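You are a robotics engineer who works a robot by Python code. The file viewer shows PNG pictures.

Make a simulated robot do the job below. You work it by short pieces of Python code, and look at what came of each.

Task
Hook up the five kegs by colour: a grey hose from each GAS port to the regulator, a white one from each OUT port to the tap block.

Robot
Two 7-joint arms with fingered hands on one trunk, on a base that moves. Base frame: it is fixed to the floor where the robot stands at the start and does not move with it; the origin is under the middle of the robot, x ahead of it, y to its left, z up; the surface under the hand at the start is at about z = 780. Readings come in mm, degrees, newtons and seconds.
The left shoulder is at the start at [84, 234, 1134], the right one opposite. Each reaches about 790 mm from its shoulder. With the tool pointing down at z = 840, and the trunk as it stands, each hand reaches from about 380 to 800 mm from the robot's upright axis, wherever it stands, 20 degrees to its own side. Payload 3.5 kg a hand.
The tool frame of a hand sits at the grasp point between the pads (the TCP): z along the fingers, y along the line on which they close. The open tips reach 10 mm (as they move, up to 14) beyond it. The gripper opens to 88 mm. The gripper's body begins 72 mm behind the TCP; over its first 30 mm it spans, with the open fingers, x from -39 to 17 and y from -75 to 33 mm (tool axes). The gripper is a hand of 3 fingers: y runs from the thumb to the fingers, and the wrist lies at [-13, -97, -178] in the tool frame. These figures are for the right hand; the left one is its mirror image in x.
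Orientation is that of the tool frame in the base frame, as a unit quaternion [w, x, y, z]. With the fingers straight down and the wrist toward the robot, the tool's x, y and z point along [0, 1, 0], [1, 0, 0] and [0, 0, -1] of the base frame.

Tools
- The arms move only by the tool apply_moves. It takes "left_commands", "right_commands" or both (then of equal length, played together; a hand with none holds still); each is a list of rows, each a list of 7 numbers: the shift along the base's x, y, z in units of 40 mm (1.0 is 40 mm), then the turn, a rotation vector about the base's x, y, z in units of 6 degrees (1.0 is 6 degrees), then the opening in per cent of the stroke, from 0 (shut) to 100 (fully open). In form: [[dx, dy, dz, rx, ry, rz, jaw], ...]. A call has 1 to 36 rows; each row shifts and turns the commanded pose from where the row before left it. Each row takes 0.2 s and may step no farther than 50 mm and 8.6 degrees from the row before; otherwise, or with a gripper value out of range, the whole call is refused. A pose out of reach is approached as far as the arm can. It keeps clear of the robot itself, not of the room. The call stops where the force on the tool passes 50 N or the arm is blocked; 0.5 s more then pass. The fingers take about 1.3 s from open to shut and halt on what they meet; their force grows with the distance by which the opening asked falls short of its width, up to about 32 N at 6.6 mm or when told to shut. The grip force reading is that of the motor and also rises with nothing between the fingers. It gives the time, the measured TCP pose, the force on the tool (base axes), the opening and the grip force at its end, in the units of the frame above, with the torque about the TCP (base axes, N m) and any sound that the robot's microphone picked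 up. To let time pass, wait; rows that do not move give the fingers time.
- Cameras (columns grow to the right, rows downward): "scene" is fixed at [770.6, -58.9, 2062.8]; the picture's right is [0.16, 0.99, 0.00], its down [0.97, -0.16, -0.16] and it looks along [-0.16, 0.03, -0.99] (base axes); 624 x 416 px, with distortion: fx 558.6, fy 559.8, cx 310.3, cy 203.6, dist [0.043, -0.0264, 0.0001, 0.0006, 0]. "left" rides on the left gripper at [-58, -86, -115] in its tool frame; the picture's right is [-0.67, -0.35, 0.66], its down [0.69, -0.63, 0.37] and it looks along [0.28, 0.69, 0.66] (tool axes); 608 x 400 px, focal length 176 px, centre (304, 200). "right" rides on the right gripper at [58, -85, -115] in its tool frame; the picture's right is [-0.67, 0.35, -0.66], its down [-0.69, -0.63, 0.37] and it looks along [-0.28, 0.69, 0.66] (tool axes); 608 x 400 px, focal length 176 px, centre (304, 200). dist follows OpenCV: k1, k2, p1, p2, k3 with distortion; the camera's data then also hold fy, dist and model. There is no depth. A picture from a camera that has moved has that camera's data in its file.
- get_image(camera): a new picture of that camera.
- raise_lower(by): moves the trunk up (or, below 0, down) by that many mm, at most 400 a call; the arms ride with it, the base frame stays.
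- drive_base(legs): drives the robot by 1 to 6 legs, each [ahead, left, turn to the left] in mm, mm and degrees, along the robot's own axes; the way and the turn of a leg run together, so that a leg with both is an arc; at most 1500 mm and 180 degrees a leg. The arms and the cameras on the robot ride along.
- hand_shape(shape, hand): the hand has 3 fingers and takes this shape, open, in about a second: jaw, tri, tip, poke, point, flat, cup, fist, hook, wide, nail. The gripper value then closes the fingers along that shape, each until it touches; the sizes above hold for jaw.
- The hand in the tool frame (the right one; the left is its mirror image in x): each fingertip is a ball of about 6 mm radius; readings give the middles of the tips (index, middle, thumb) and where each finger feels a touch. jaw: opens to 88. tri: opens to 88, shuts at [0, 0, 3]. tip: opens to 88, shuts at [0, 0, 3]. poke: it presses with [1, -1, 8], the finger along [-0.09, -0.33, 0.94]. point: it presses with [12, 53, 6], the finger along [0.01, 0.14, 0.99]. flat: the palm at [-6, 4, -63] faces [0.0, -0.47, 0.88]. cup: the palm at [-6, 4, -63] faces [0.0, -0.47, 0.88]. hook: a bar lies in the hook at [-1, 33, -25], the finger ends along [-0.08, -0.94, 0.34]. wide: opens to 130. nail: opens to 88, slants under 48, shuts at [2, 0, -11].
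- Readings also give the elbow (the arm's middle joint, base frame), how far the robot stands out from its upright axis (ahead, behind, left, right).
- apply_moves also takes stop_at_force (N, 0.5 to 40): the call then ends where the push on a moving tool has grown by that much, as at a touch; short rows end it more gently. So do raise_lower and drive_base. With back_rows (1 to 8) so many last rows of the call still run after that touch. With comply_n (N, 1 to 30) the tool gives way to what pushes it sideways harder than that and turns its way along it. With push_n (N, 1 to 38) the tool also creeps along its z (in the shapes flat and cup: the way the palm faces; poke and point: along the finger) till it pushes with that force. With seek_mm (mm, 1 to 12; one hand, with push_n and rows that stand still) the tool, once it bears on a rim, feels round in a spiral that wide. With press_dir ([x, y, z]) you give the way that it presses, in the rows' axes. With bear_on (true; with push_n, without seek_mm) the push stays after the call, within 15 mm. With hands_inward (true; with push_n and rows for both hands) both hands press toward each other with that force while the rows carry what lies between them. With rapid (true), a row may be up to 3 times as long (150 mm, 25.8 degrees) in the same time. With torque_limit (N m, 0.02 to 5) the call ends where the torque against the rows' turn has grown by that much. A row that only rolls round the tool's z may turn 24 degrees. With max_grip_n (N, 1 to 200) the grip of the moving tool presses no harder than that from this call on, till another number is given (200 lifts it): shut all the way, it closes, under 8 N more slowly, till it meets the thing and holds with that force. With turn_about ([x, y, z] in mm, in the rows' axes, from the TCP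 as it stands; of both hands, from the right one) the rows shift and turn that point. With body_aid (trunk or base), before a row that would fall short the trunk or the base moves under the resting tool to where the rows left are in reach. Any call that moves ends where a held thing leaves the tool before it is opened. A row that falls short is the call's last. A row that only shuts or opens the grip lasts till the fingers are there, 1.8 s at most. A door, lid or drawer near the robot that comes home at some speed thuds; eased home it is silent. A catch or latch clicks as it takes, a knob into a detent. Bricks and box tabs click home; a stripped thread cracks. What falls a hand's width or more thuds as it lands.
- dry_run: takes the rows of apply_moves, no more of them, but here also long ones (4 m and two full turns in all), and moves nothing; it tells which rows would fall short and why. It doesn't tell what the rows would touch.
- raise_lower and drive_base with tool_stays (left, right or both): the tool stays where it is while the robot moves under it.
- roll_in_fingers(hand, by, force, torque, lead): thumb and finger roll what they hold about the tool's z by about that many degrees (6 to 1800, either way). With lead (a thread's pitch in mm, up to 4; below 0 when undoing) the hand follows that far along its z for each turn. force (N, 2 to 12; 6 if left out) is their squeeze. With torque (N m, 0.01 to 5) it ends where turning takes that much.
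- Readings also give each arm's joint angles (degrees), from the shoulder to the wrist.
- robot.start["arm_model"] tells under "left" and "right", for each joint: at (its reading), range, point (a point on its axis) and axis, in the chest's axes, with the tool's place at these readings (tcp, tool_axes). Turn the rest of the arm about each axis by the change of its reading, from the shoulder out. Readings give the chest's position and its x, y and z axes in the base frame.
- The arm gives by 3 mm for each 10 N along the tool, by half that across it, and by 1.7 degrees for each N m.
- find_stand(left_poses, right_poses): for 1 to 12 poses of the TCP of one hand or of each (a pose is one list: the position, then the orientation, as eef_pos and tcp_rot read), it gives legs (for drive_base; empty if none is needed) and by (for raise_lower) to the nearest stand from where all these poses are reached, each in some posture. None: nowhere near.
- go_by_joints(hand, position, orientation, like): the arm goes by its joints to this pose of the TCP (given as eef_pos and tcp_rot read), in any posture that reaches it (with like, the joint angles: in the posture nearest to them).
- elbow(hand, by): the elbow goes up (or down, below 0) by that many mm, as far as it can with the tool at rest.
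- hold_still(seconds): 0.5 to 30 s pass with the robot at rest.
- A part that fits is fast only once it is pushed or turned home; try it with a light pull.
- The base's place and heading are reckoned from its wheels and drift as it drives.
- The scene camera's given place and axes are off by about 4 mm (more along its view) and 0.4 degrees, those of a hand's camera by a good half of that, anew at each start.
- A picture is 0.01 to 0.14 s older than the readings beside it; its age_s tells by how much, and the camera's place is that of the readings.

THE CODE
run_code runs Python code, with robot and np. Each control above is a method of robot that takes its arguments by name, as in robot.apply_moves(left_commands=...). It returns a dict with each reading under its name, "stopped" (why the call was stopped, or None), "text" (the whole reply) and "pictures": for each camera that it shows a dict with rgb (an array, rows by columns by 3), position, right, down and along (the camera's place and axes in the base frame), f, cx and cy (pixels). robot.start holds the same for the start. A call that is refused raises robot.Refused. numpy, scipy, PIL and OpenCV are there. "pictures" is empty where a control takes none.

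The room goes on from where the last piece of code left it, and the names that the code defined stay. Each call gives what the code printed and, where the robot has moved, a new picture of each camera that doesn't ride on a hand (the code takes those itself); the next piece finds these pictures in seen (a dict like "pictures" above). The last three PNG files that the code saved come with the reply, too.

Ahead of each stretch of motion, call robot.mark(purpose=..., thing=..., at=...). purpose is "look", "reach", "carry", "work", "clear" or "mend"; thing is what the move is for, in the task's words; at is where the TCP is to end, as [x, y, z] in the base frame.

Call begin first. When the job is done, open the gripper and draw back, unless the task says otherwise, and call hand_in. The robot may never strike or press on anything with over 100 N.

Request:
begin()

```text
The code runs in /workdir/runs/start0.
t: 0.0
left_eef_pos: [446.8, 211.2, 1137.3]
left_tcp_rot: [0.0, 0.707, 0.708, -0.001]
left_force: [0.0, 0.3, -0.2]
left_ft_torque: [0.01, 0.0, 0.0]
left_grip_width: 87.9
left_grip_force: 0.0
left_shape: jaw
left_fingertips: [[-5.4, 49.7, 2.2], [9.3, 49.8, 3.0], [-0.2, -49.9, 1.6]]
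left_joint angles: [98.4, 82.6, -48.8, 125.7, 123.8, -113.4, 104.4]
left_elbow: [244.2, 474.6, 1225.8]
right_eef_pos: [471.6, -113.6, 1212.5]
right_tcp_rot: [-0.001, 0.708, 0.706, 0.0]
right_force: [0.7, -0.2, -0.5]
right_ft_torque: [-0.01, 0.0, -0.04]
right_grip_width: 87.3
right_grip_force: 0.0
right_shape: jaw
right_fingertips: [[4.7, 48.9, 2.3], [-8.7, 49.6, 2.5], [0.1, -49.9, 0.6]]
right_joint angles: [131.8, 66.4, -76.9, 107.2, -120.0, 108.3, -144.1]
right_elbow: [271.9, -384.7, 1316.5]
trunk travel left (down, up): [-200.0, 255.0]
robot x, y, heading: [-5.1, 2.4, -0.0]
stands out: [535.0, 230.0, 539.0, 446.0]
chest position: [26.5, -0.4, 1120.9]
chest axes: [[0.9848, -0.0001, -0.1739], [0.0, 1.0, -0.0004], [0.1739, 0.0004, 0.9848]]
at 0 s; pictures: scene
```

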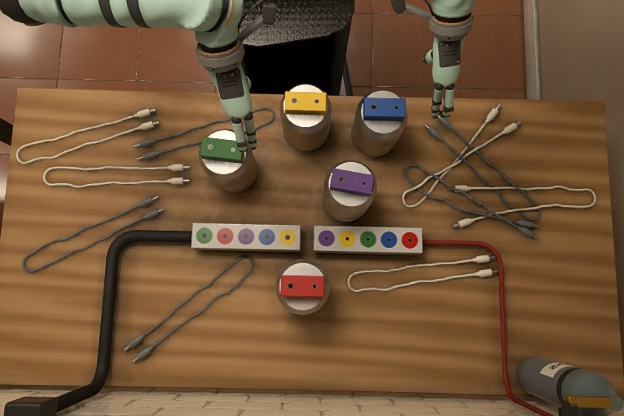

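```python
import os, json
from PIL import Image
print(robot.start.keys())
for k,v in robot.start.items():
    if k not in('pictures','text'): print(k, v)
P={}
for c in ['scene','left','right']:
    r=robot.get_image(camera=c)
    p=r['pictures'][c]; P[c]=p
    print(c,{k:v for k,v in p.items() if k!='rgb'})
def save(a,name,s=1):
    im=Image.fromarray(np.asarray(a).astype(np.uint8))
    if s!=1: im=im.resize((int(im.width*s),int(im.height*s)),Image.LANCZOS)
    im.save(name)
save(P['scene']['rgb'],'scene.png',3)
save(P['left']['rgb'],'left.png',2)
save(P['right']['rgb'],'right.png',2)
print(os.getcwd())
```

```text
dict_keys(['stopped', 'text', 't', 'left_eef_pos', 'left_tcp_rot', 'left_force', 'left_ft_torque', 'left_grip_width', 'left_grip_force', 'left_shape', 'left_fingertips', 'left_joint angles', 'left_elbow', 'right_eef_pos', 'right_tcp_rot', 'right_force', 'right_ft_torque', 'right_grip_width', 'right_grip_force', 'right_shape', 'right_fingertips', 'right_joint angles', 'right_elbow', 'trunk travel left (down, up)', 'robot x, y, heading', 'stands out', 'chest position', 'chest axes', 'pictures', 'arm_model'])
stopped None
t 0.0
left_eef_pos [446.8, 211.2, 1137.3]
left_tcp_rot [0.0, 0.707, 0.708, -0.001]
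left_force [0.0, 0.3, -0.2]
left_ft_torque [0.01, 0.0, 0.0]
left_grip_width 87.9
left_grip_force 0.0
left_shape jaw
left_fingertips [[-5.4, 49.7, 2.2], [9.3, 49.8, 3.0], [-0.2, -49.9, 1.6]]
left_joint angles [98.4, 82.6, -48.8, 125.7, 123.8, -113.4, 104.4]
left_elbow [244.2, 474.6, 1225.8]
right_eef_pos [471.6, -113.6, 1212.5]
right_tcp_rot [-0.001, 0.708, 0.706, 0.0]
right_force [0.7, -0.2, -0.5]
right_ft_torque [-0.01, 0.0, -0.04]
right_grip_width 87.3
right_grip_force 0.0
right_shape jaw
right_fingertips [[4.7, 48.9, 2.3], [-8.7, 49.6, 2.5], [0.1, -49.9, 0.6]]
right_joint angles [131.8, 66.4, -76.9, 107.2, -120.0, 108.3, -144.1]
right_elbow [271.9, -384.7, 1316.5]
trunk travel left (down, up) [-200.0, 255.0]
robot x, y, heading [-5.1, 2.4, -0.0]
stands out [535.0, 230.0, 539.0, 446.0]
chest position [26.5, -0.4, 1120.9]
chest axes [[0.9848, -0.0001, -0.1739], [0.0, 1.0, -0.0004], [0.1739, 0.0004, 0.9848]]
arm_model {'left': {'at': [98.4, 82.57, -48.79, 125.69, 123.76, -113.45, 104.42], 'range': [[-66.0, 170.0], [-23.0, 147.0], [-147.0, 147.0], [2.0, 144.0], [-164.0, 164.0], [-164.0, 164.0], [-172.0, 172.0]], 'point': [[36.3, 172.5, 0.8], [55.9, 233.2, 22.7], [93.0, 310.0, 52.4], [196.4, 474.2, 139.7], [236.8, 401.2, 187.1], [281.5, 222.4, 248.8], [321.8, 222.4, 211.4]], 'axis': [[0.001, -0.9552, -0.2959], [-0.149, -0.2928, 0.9445], [-0.4111, -0.8504, -0.3284], [0.7046, -0.0678, -0.7063], [-0.23, 0.9199, -0.3177], [-0.9374, 0.2146, -0.2744], [-0.7329, -0.0006, 0.6804]], 'slides': [False, False, False, False, False, False, False], 'tcp': [408.2, 209.8, 90.8], 'tool_axes': [[-0.001, 1.0, -0.0002], [0.9844, 0.001, 0.1758], [0.1758, 0.0, -0.9844]]}, 'right': {'at': [131.81, 66.41, -76.94, 107.25, -120.03, 108.32, -144.09], 'range': [[-66.0, 170.0], [-23.0, 147.0], [-147.0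, 147.0], [2.0, 144.0], [-164.0, 164.0], [-164.0, 164.0], [-172.0, 172.0]], 'point': [[36.3, -173.5, 0.7], [51.1, -231.1, 32.4], [94.9, -284.8, 90.3], [208.5, -387.0, 238.3], [246.9, -310.3, 281.2], [292.8, -127.0, 326.7], [333.1, -126.9, 289.3]], 'axis': [[-0.0009, -0.9555, 0.2951], [0.6689, -0.2199, -0.71], [0.4849, -0.595, 0.6411], [-0.779, 0.0395, 0.6258], [0.2361, 0.9431, 0.2342], [0.0201, 0.7021, -0.7118], [0.7324, 0.0012, -0.6808]], 'slides': [False, False, False, False, False, False, False], 'tcp': [419.3, -114.1, 168.6], 'tool_axes': [[-0.0006, 1.0, 0.001], [0.9845, 0.0004, 0.1752], [0.1752, 0.0011, -0.9845]]}}
scene {'position': array([ 770.6,  -58.9, 2062.8]), 'right': array([0.1627, 0.9867, 0.    ]), 'down': array([ 0.9738, -0.1606, -0.1612]), 'along': array([-0.1591,  0.0262, -0.9869]), 'f': 558.6, 'cx': 310.3, 'cy': 203.6, 'fy': 559.8, 'dist': array([ 0.043 , -0.0264,  0.0001,  0.0006,  0.    ]), 'model': 'radial', 'age_s': 0.086}
left {'position': array([ 361. ,  152.1, 1251.4]), 'right': array([-0.3491, -0.671 , -0.6542]), 'down': array([-0.6294,  0.6851, -0.3668]), 'along': array([ 0.6942,  0.2837, -0.6615]), 'f': 176.2, 'cx': 304.0, 'cy': 200.0, 'age_s': 0.043}
right {'position': array([ 386.6,  -55.5, 1327.2]), 'right': array([ 0.3509, -0.6694,  0.6548]), 'down': array([-0.6297, -0.6862, -0.3642]), 'along': array([ 0.6931, -0.2846, -0.6623]), 'f': 176.2, 'cx': 304.0, 'cy': 200.0, 'age_s': 0.042}
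/workdir/runs/start0
at 0 s; pictures: scene.png, left.png, right.png
```

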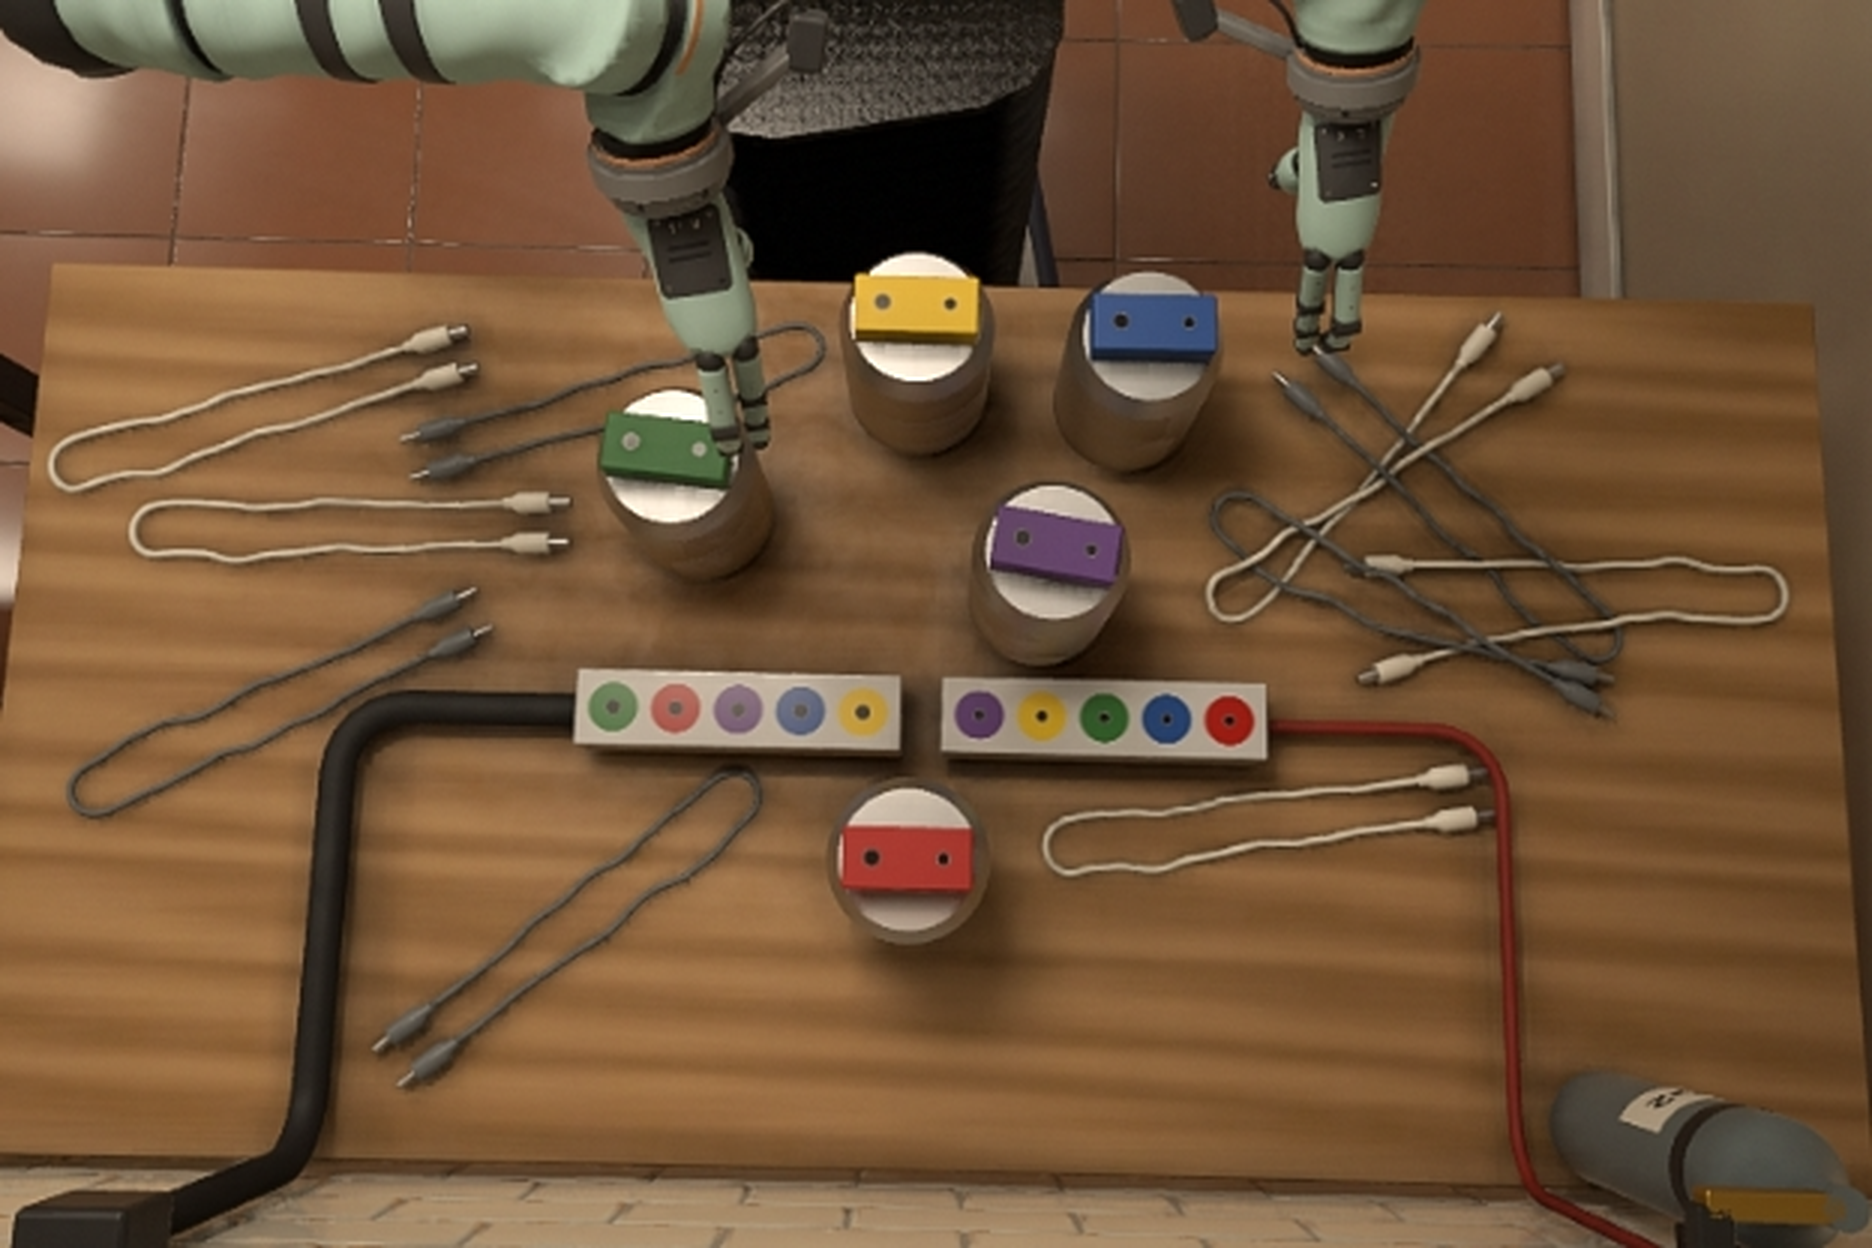

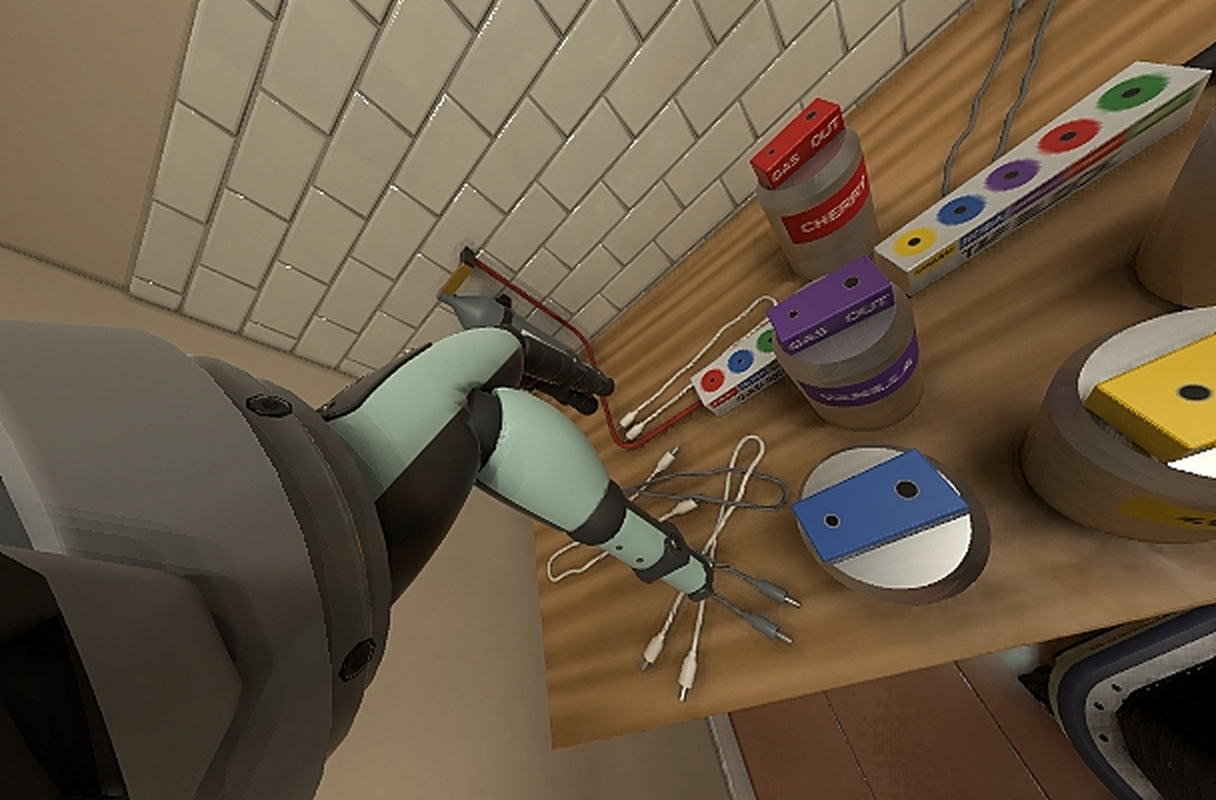

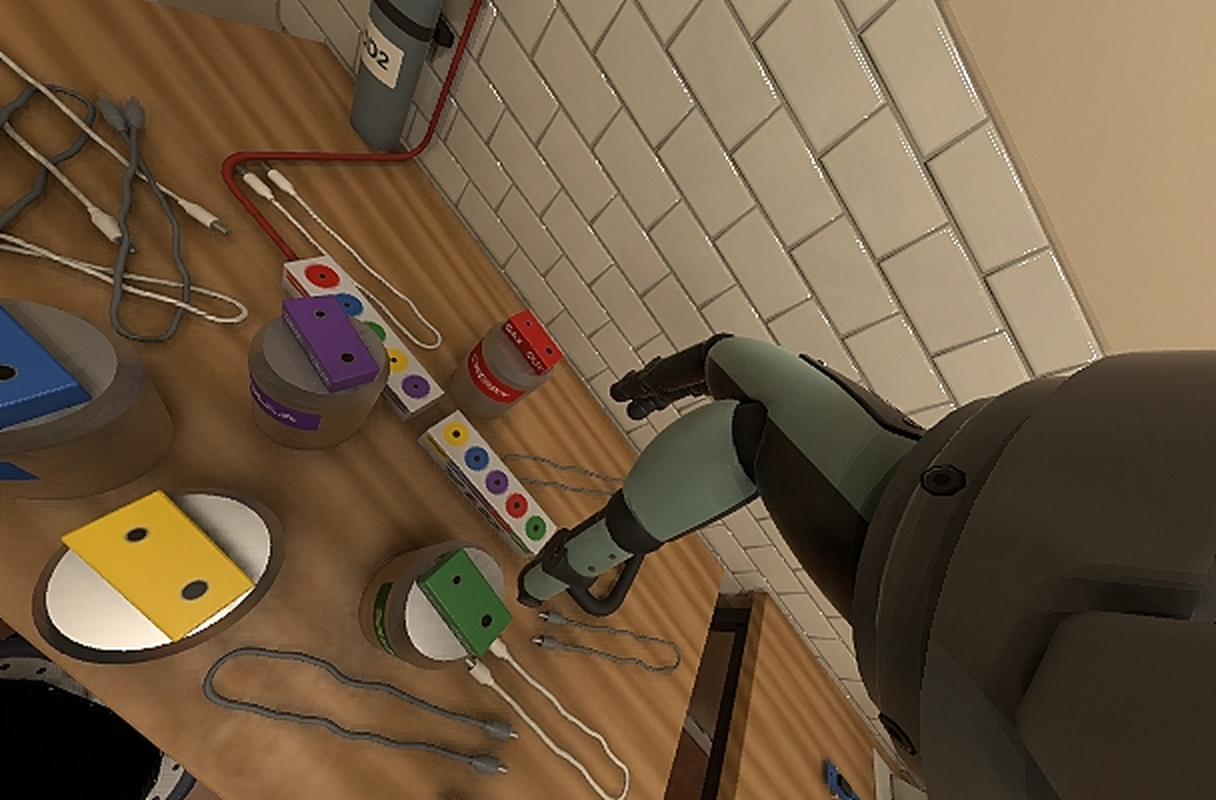

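```python
import cv2, time
from scipy.spatial.transform import Rotation as Rot
from scipy.optimize import least_squares
np.set_printoptions(precision=1,suppress=True,linewidth=160)
def grab(c,n=1):
    acc=None
    for i in range(n):
        p=robot.get_image(camera=c)['pictures'][c]
        a=p['rgb'].astype(np.float32)
        acc=a if acc is None else acc+a
    p=dict(p); p['rgb']=acc/n; p['name']=c
    return p
def camR(p):
    R=np.array([p['right'],p['down'],p['along']],float)
    U,S,Vt=np.linalg.svd(R); return U@Vt
def proj(p,X):
    X=np.atleast_2d(np.asarray(X,float)); c=(X-p['position'])@camR(p).T
    x=c[:,0]/c[:,2]; y=c[:,1]/c[:,2]
    if 'dist' in p:
        k1,k2,p1,p2,k3=p['dist']; r2=x*x+y*y; g=1+k1*r2+k2*r2**2+k3*r2**3
        x,y=x*g+2*p1*x*y+p2*(r2+2*x*x), y*g+p1*(r2+2*y*y)+2*p2*x*y
    return np.stack([p['f']*x+p['cx'],p.get('fy',p['f'])*y+p['cy']],1).squeeze()
def ray(p,uv):
    x=(uv[0]-p['cx'])/p['f']; y=(uv[1]-p['cy'])/p.get('fy',p['f'])
    if 'dist' in p:
        x,y=cv2.undistortPoints(np.array([[[x,y]]],float),np.eye(3),np.array(p['dist'],float))[0,0]
    d=camR(p).T@np.array([x,y,1.]); return d/np.linalg.norm(d)
def onz(p,uv,z):
    d=ray(p,uv); o=np.array(p['position']); return o+d*(z-o[2])/d[2]
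def tri(obs):
    A=np.zeros((3,3)); b=np.zeros(3)
    for p,uv in obs:
        d=ray(p,uv); M=np.eye(3)-np.outer(d,d); A+=M; b+=M@p['position']
    X=np.linalg.solve(A,b)
    return X,[np.round(proj(p,X)-np.array(uv),1) for p,uv in obs]
def crop(p,box,s,name=None,pts=None,gain=1.0,grid=10):
    x0,y0,x1,y1=[int(v) for v in box]
    a=np.clip(p['rgb']*gain,0,255).astype(np.uint8)
    M=np.array([[s,0,-x0*s+(s-1)/2],[0,s,-y0*s+(s-1)/2]],float)
    im=cv2.warpAffine(a,M,((x1-x0)*s,(y1-y0)*s),flags=cv2.INTER_CUBIC)
    im=np.ascontiguousarray(im)
    if grid:
        for x in range(-(-x0//grid)*grid,x1,grid):
            X=int((x-x0)*s+(s-1)/2); cv2.line(im,(X,0),(X,8),(0,255,255),1); cv2.putText(im,str(x),(X-10,20),0,0.35,(0,255,255),1)
        for y in range(-(-y0//grid)*grid,y1,grid):
            Y=int((y-y0)*s+(s-1)/2); cv2.line(im,(0,Y),(8,Y),(0,255,255),1); cv2.putText(im,str(y),(10,Y+4),0,0.35,(0,255,255),1)
    if pts is not None:
        for u,v in np.atleast_2d(pts):
            if abs(u)<5000 and abs(v)<5000:
                cv2.drawMarker(im,(int(round((u-x0)*s+(s-1)/2)),int(round((v-y0)*s+(s-1)/2))),(255,0,255),cv2.MARKER_CROSS,8,1)
    if name: Image.fromarray(im).save(name)
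    return im
t0=time.time()
S0=grab('scene',10); L0=grab('left',6); R0=grab('right',6)
print(time.time()-t0)
crop(S0,(0,90,220,240),7,'a.png');crop(S0,(390,90,610,250),7,'b.png');crop(S0,(180,75,440,320),5,'c.png')
```

```text
6.988491535186768
at 0 s; pictures: a.png, b.png, c.png
```

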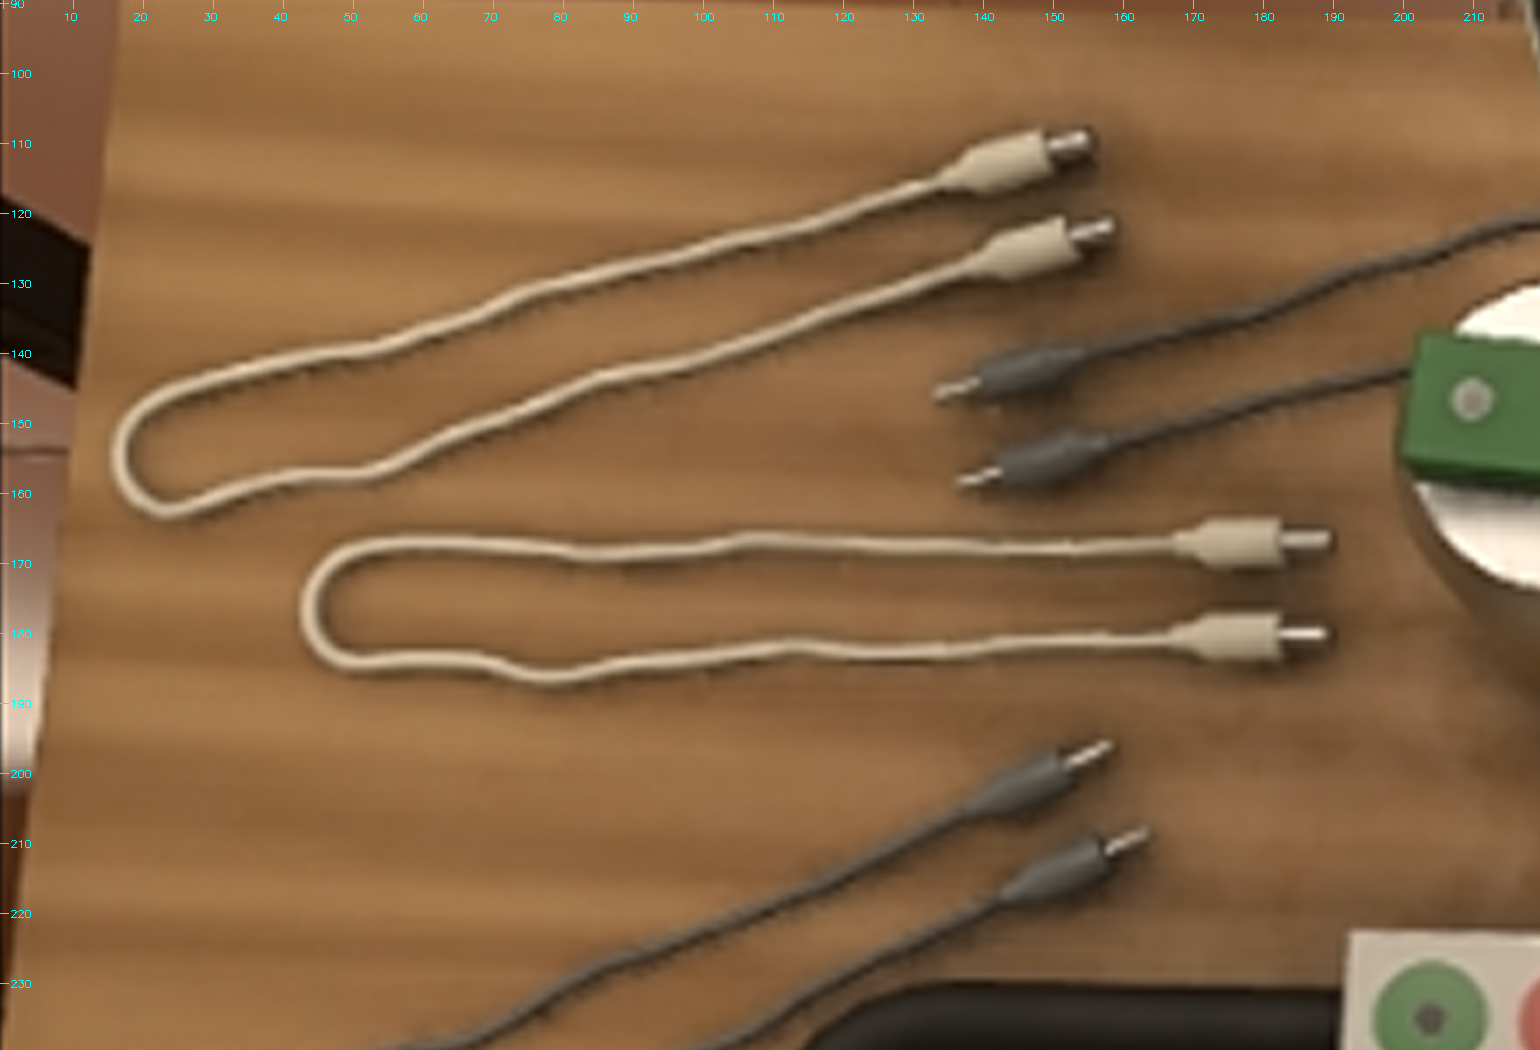

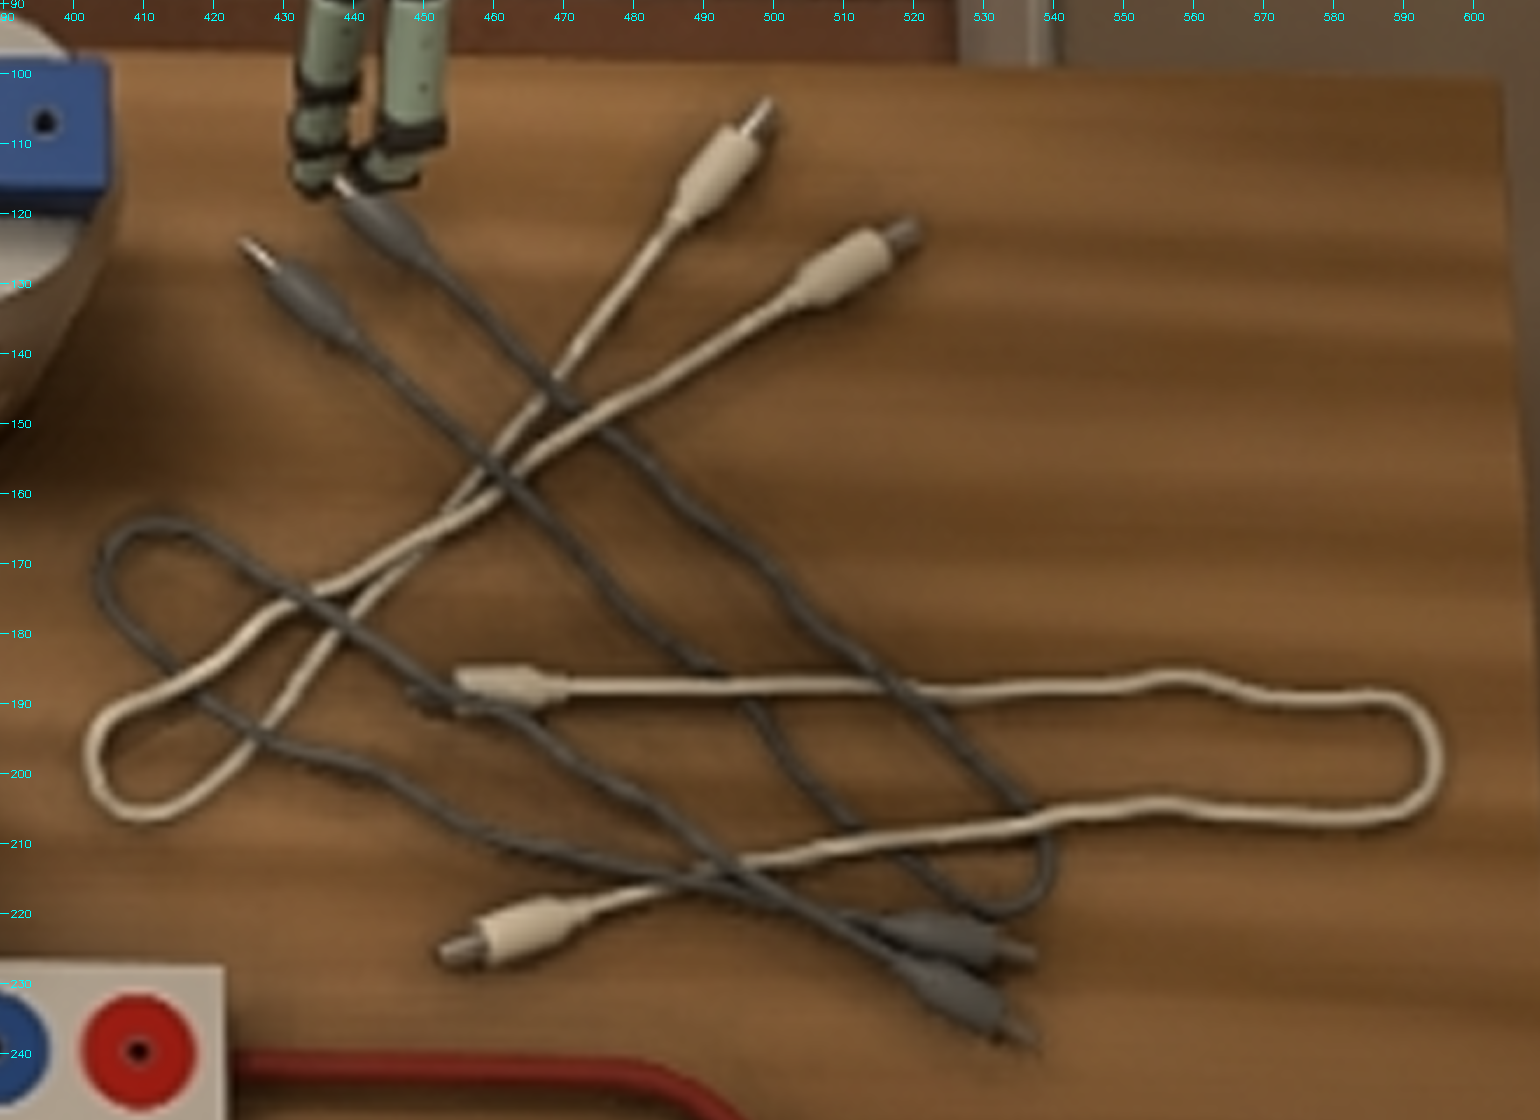

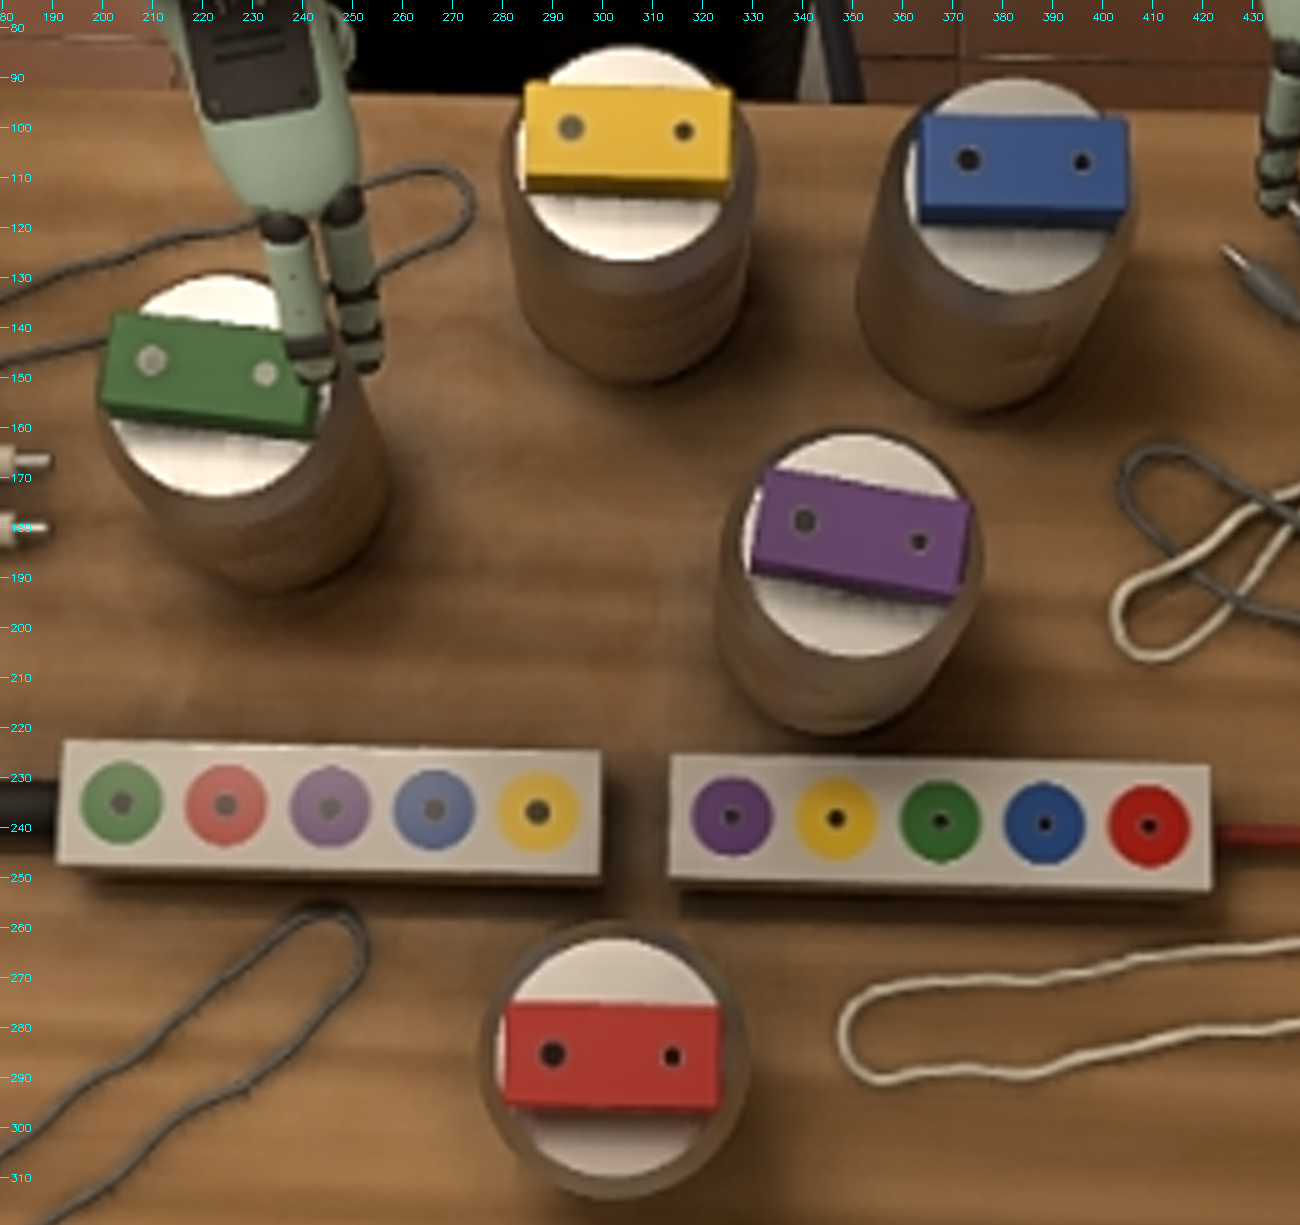

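```python
crop(L0,(335,20,608,310),5,'a.png',gain=1.3);crop(R0,(0,110,300,400),5,'b.png',gain=1.4);crop(R0,(0,0,160,180),8,'c.png',gain=1.6)
```

```text
at 0 s; pictures: a.png, b.png, c.png
```

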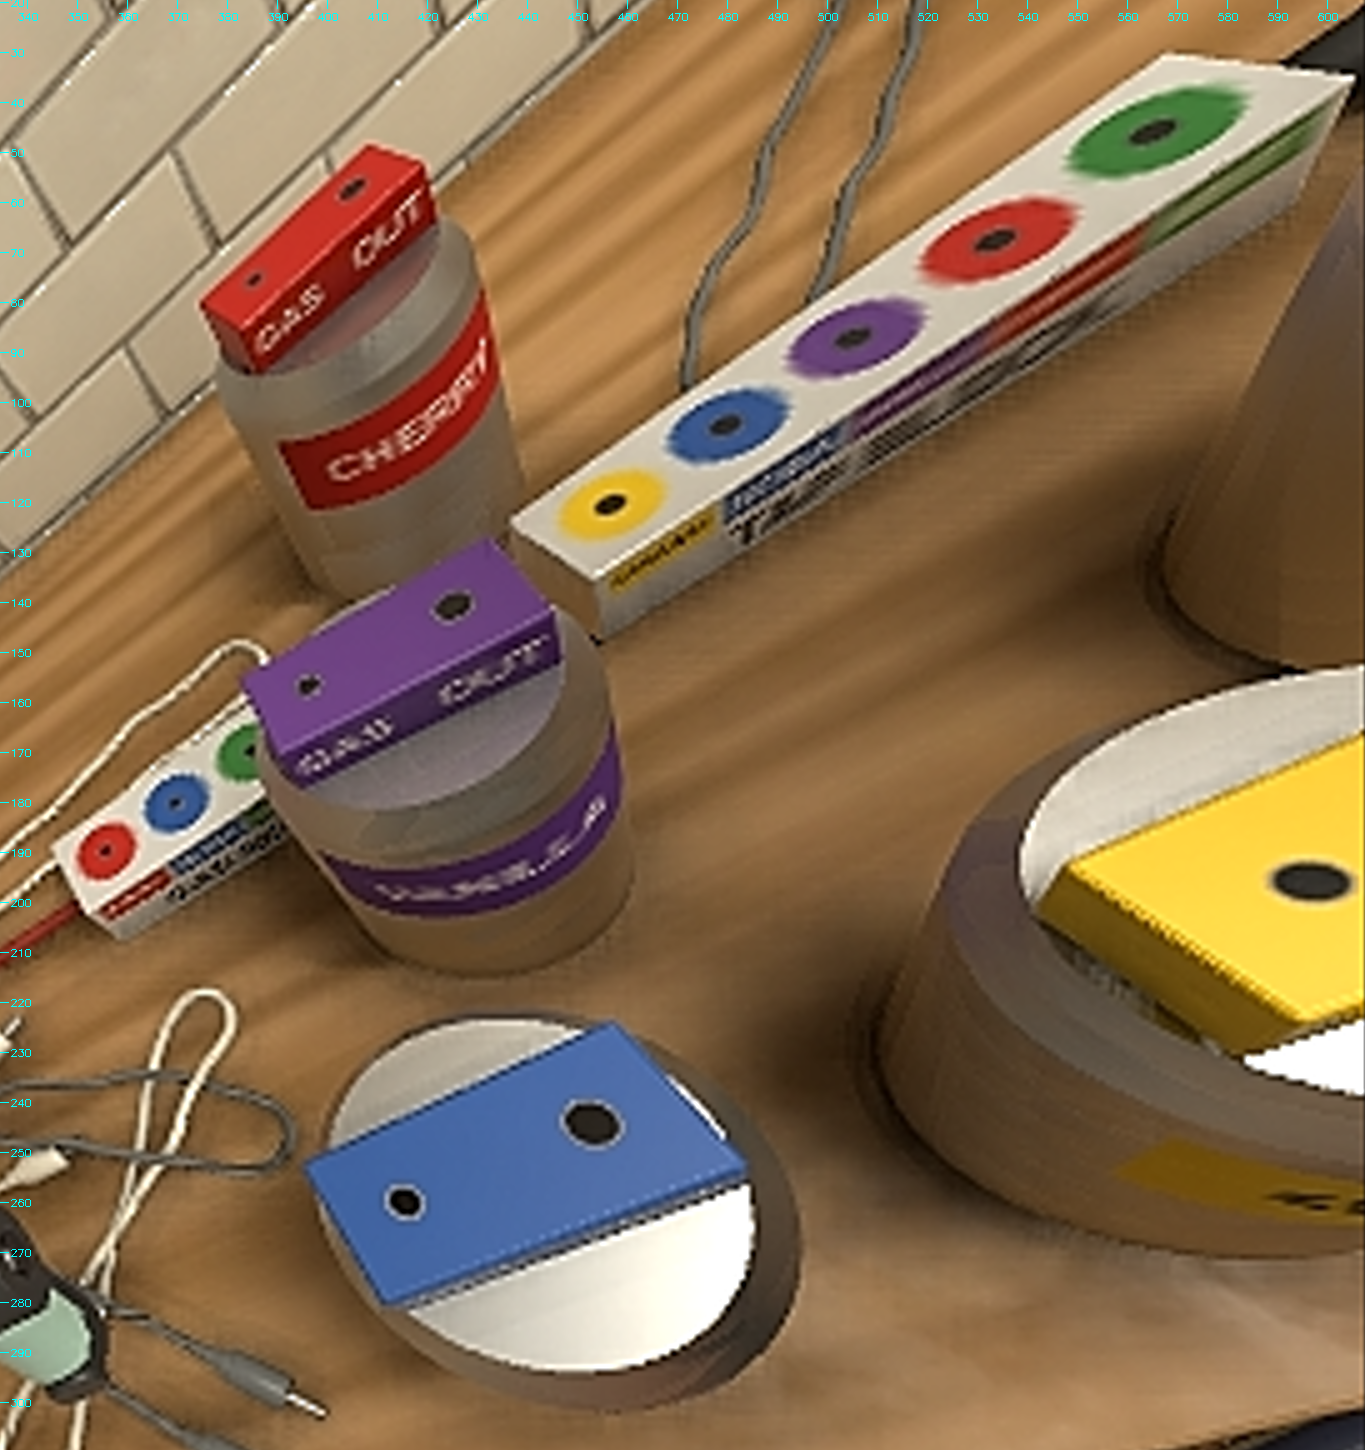

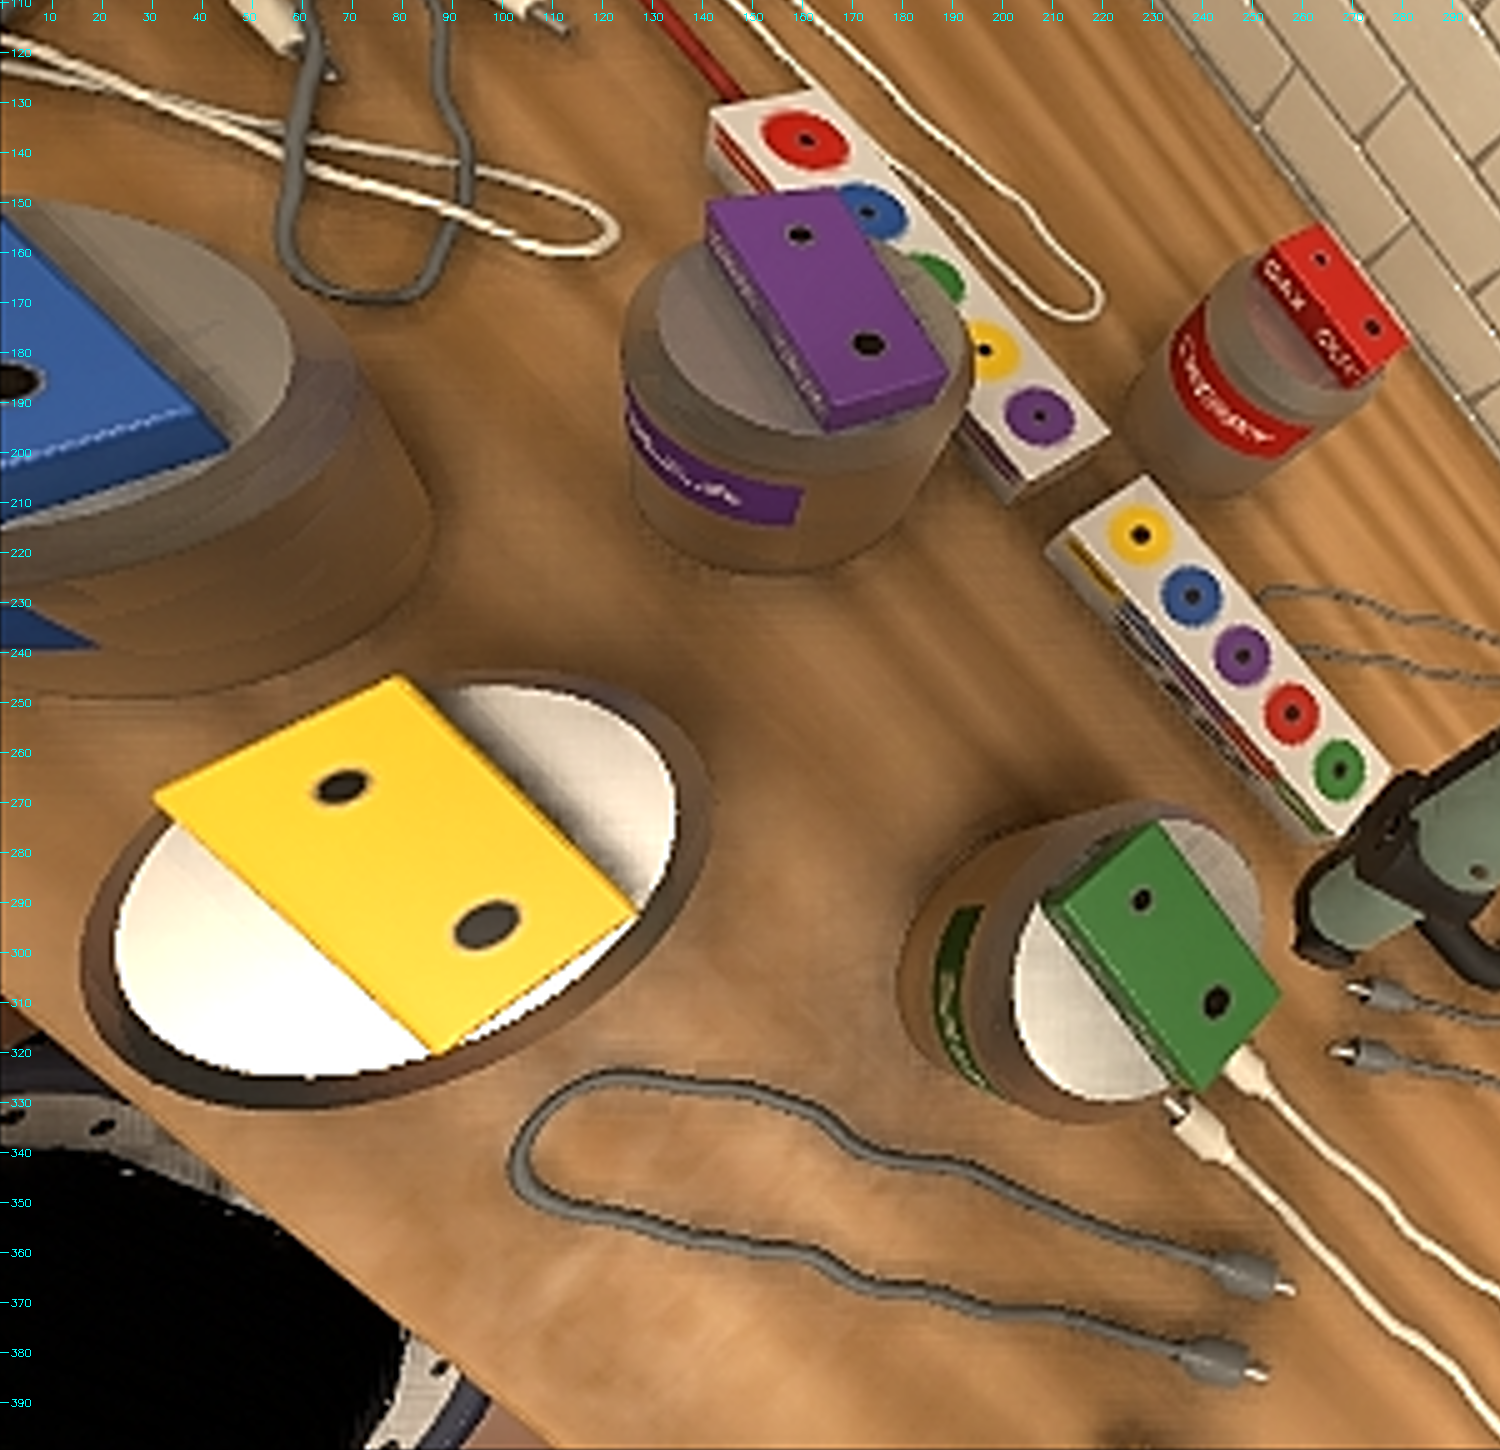

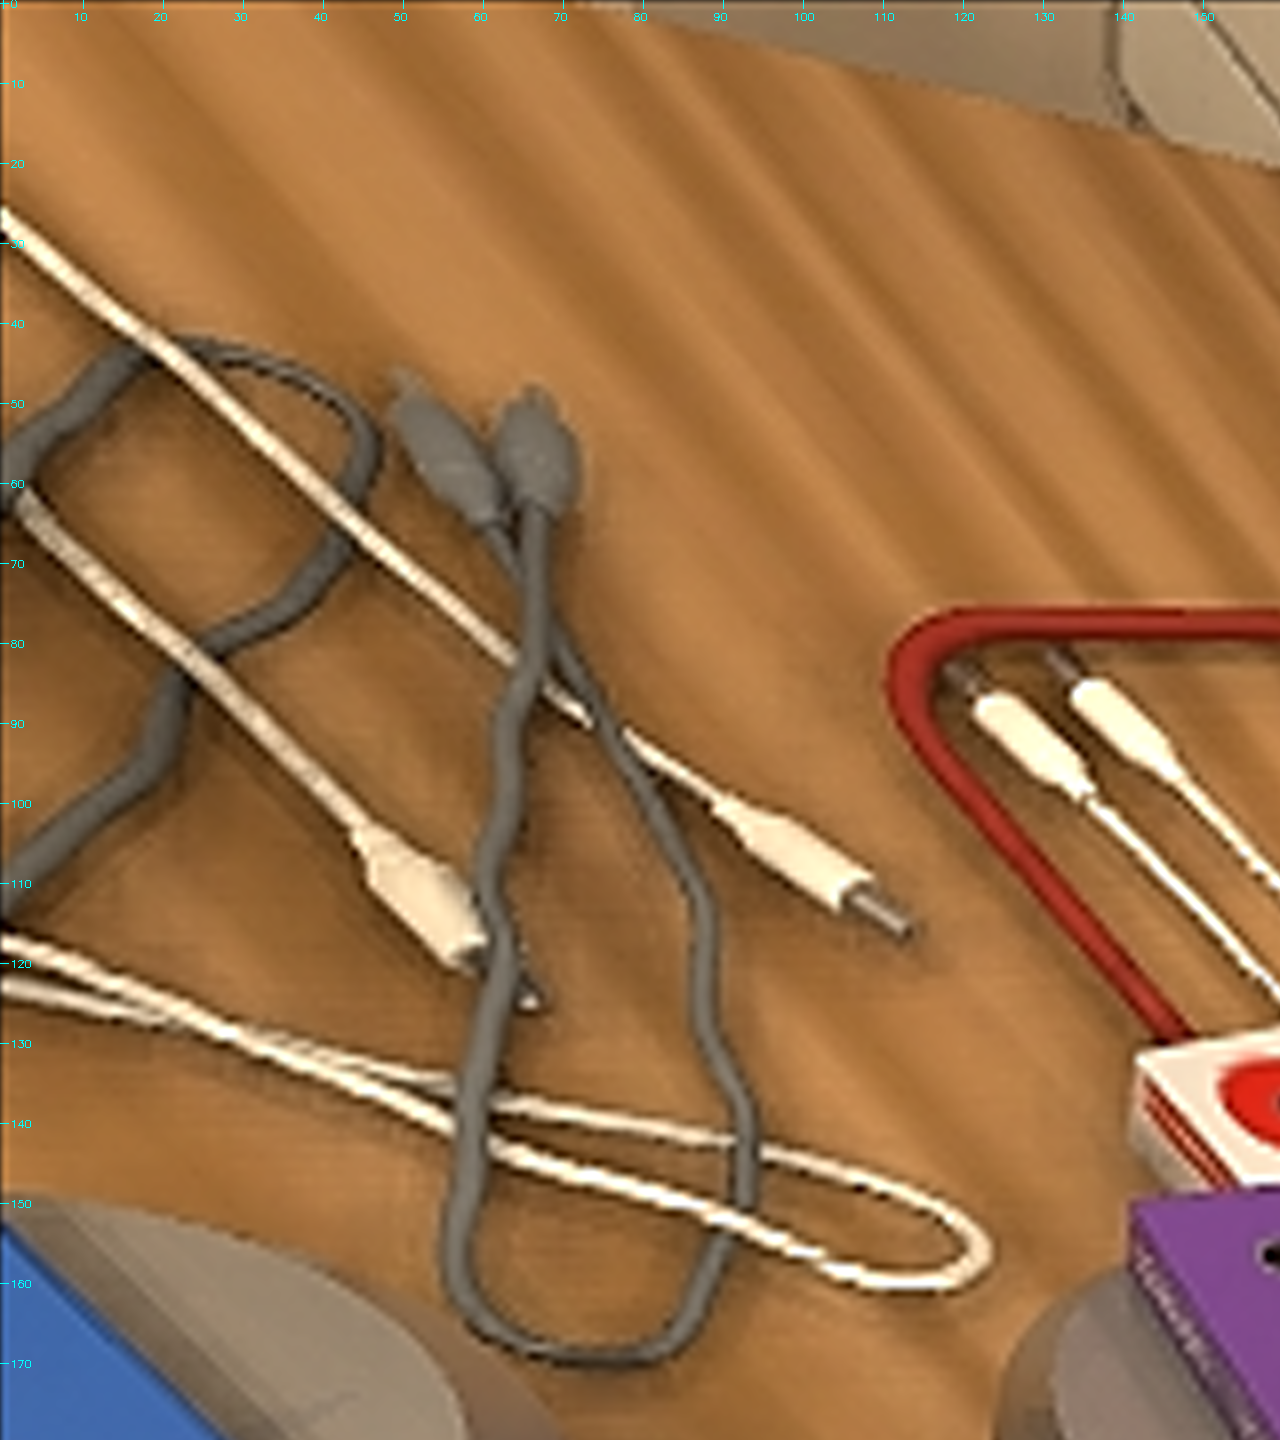

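```python
def blob(p,uv,r=4.0,it=3):
    # centroid of a round port against its (flat) coloured surround
    a=p['rgb']; u,v=uv
    for _ in range(it):
        x0=int(u-r-3);y0=int(v-r-3); n=int(2*r+8)
        yy,xx=np.mgrid[y0:y0+n,x0:x0+n]; ok=(xx>=0)&(yy>=0)&(xx<a.shape[1])&(yy<a.shape[0])
        w=a[np.clip(yy,0,a.shape[0]-1),np.clip(xx,0,a.shape[1]-1)]
        d=np.hypot(xx-u,yy-v)
        bg=np.median(w[(d>r)&(d<r+1.5)&ok],0)
        # loss of the surround's colour
        ch=bg-bg.mean(); ch/=np.linalg.norm(ch)
        s=((bg-w)@ch)/(bg@ch)
        s=np.clip(s-0.25,0,0.5)*(d<=r)*ok
        u=(s*xx).sum()/s.sum(); v=(s*yy).sum()/s.sum()
    return np.array([u,v])
sp={'gO':(210,146.5),'gG':(232.6,149),'yO':(293.7,100),'yG':(316.2,100.8),'bO':(373.3,106.4),'bG':(395.8,106.9),'pO':(340.5,178.6),'pG':(363.4,182.8),'rO':(290,285.3),'rG':(314,285.8),
'Tg':(204,235),'Tr':(224.8,235.5),'Tp':(245.6,236),'Tb':(266.4,236.4),'Ty':(287.1,236.9),'Rp':(326,237.8),'Ry':(346.7,238.2),'Rg':(367.6,238.7),'Rb':(388.3,239.2),'Rr':(409.2,239.6)}
lp={'rO':(405.1,57.2,3.5),'rG':(385.4,75.2,2.6),'pO':(425.1,140.7,4.5),'pG':(396.3,156.3,3.5),'bO':(453.1,244.3,8),'bG':(415.4,259.7,6),'yG':(596.8,195.7,10),'Ty':(456.4,120.2,4),'Tb':(479.6,104.4,4),'Tp':(504.9,87,4.5),'Tr':(533.5,67.6,5),'Tg':(565,45.8,6),'Rr':(355.5,189.6,2.6),'Rb':(369.5,180,2.6)}
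rp={'rO':(274,175,2.8),'rG':(263.6,161.4,2.3),'pO':(173.4,178.4,4.5),'pG':(159.7,156.4,4),'yG':(67.8,266.9,7.5),'yO':(97,294.4,9),'gG':(228,289.4,3.6),'gO':(242.8,309.7,4.6),'Ty':(227.7,216.4,3.2),'Tb':(238,228.7,3),'Tp':(248.1,240.6,3),'Tr':(257.9,252.1,3),'Tg':(267.5,263.4,3),'Rp':(207.4,192.6,2.8),'Ry':(196.5,179.5,2.5),'Rb':(173,151.8,2.8),'Rr':(160.8,137.4,3)}
OBS=[]  # (picture, name, uv)
for k,uv in sp.items(): OBS.append((S0,k,blob(S0,uv,4)))
for k,t in lp.items(): OBS.append((L0,k,blob(L0,t[:2],t[2])))
for k,t in rp.items(): OBS.append((R0,k,blob(R0,t[:2],t[2])))
for k in sp:
    o=[(p,uv) for p,n,uv in OBS if n==k]
    if len(o)>1: print(k,*tri(o))
for n,uv in dict(c1=(17,88),c2=(604,101),c3=(623,394),c4=(0,385)).items(): print(n,onz(S0,uv,780))
```

```text
gO [ 444.8 -211.9  962.8] [array([-0.1, -0.1]), array([-0.1, -0.1])]
gG [ 458.  -166.9  962.1] [array([0.1, 0. ]), array([0. , 0.1])]
yO [373.8 -26.7 958.5] [array([ 0.7, -0.3]), array([1.4, 0.4])]
yG [383.9  17.2 970.2] [array([-0.1, -1.6]), array([-6.,  0.]), array([2.7, 0.4])]
bO [415.  128.9 962.8] [array([-0.8, -0.2]), array([-1.6,  0.2])]
bG [423.8 175.2 961.6] [array([-0.5, -0. ]), array([-0.7,  0.2])]
pO [552.3  37.9 969.3] [array([-0.1, -1.1]), array([-2. ,  0.8]), array([1.5, 0.9])]
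pG [568.1  81.5 969.3] [array([-0., -1.]), array([-1.6,  0.6]), array([1.7, 1.1])]
rO [744.3 -94.5 970. ] [array([-0.1, -0.8]), array([-1.6,  1.2]), array([0.7, 0.7])]
rG [752.8 -49.  969.9] [array([-0.1, -0.8]), array([-1.3,  1. ]), array([0.8, 0.7])]
Tg [ 599.8 -271.3  823.9] [array([-0.3, -1. ]), array([-3.5,  1.9]), array([0.7, 0.5])]
Tr [ 608.6 -225.8  823.8] [array([-0.2, -1. ]), array([-3.1,  1.6]), array([0.7, 0.5])]
Tp [ 617.2 -179.9  823.8] [array([-0.2, -1. ]), array([-2.6,  1.3]), array([0.8, 0.5])]
Tb [ 625.6 -134.3  824.1] [array([-0.1, -0.9]), array([-2.2,  1.1]), array([0.9, 0.6])]
Ty [634.6 -89.  823.8] [array([-0.1, -0.9]), array([-1.8,  0.9]), array([0.8, 0.6])]
Rp [651.8  -2.  820.7] [array([ 0.8, -0.2]), array([0.5, 0.4])]
Ry [659.9  44.5 819.4] [array([ 1.2, -0.4]), array([0.9, 0.6])]
Rb [676.  133.1 823.1] [array([ 0.1, -1. ]), array([-0.9,  0.7]), array([1.7, 0.8])]
Rr [685.1 178.5 824. ] [array([ 0.2, -0.8]), array([-0.7,  0.3]), array([1.3, 0.9])]
c1 [ 175.2 -669.4  780. ]
c2 [434.4 702.1 780. ]
c3 [1087.6  577.9  780. ]
c4 [ 848.7 -759.   780. ]
at 0 s; pictures: none, as the robot has not moved
```

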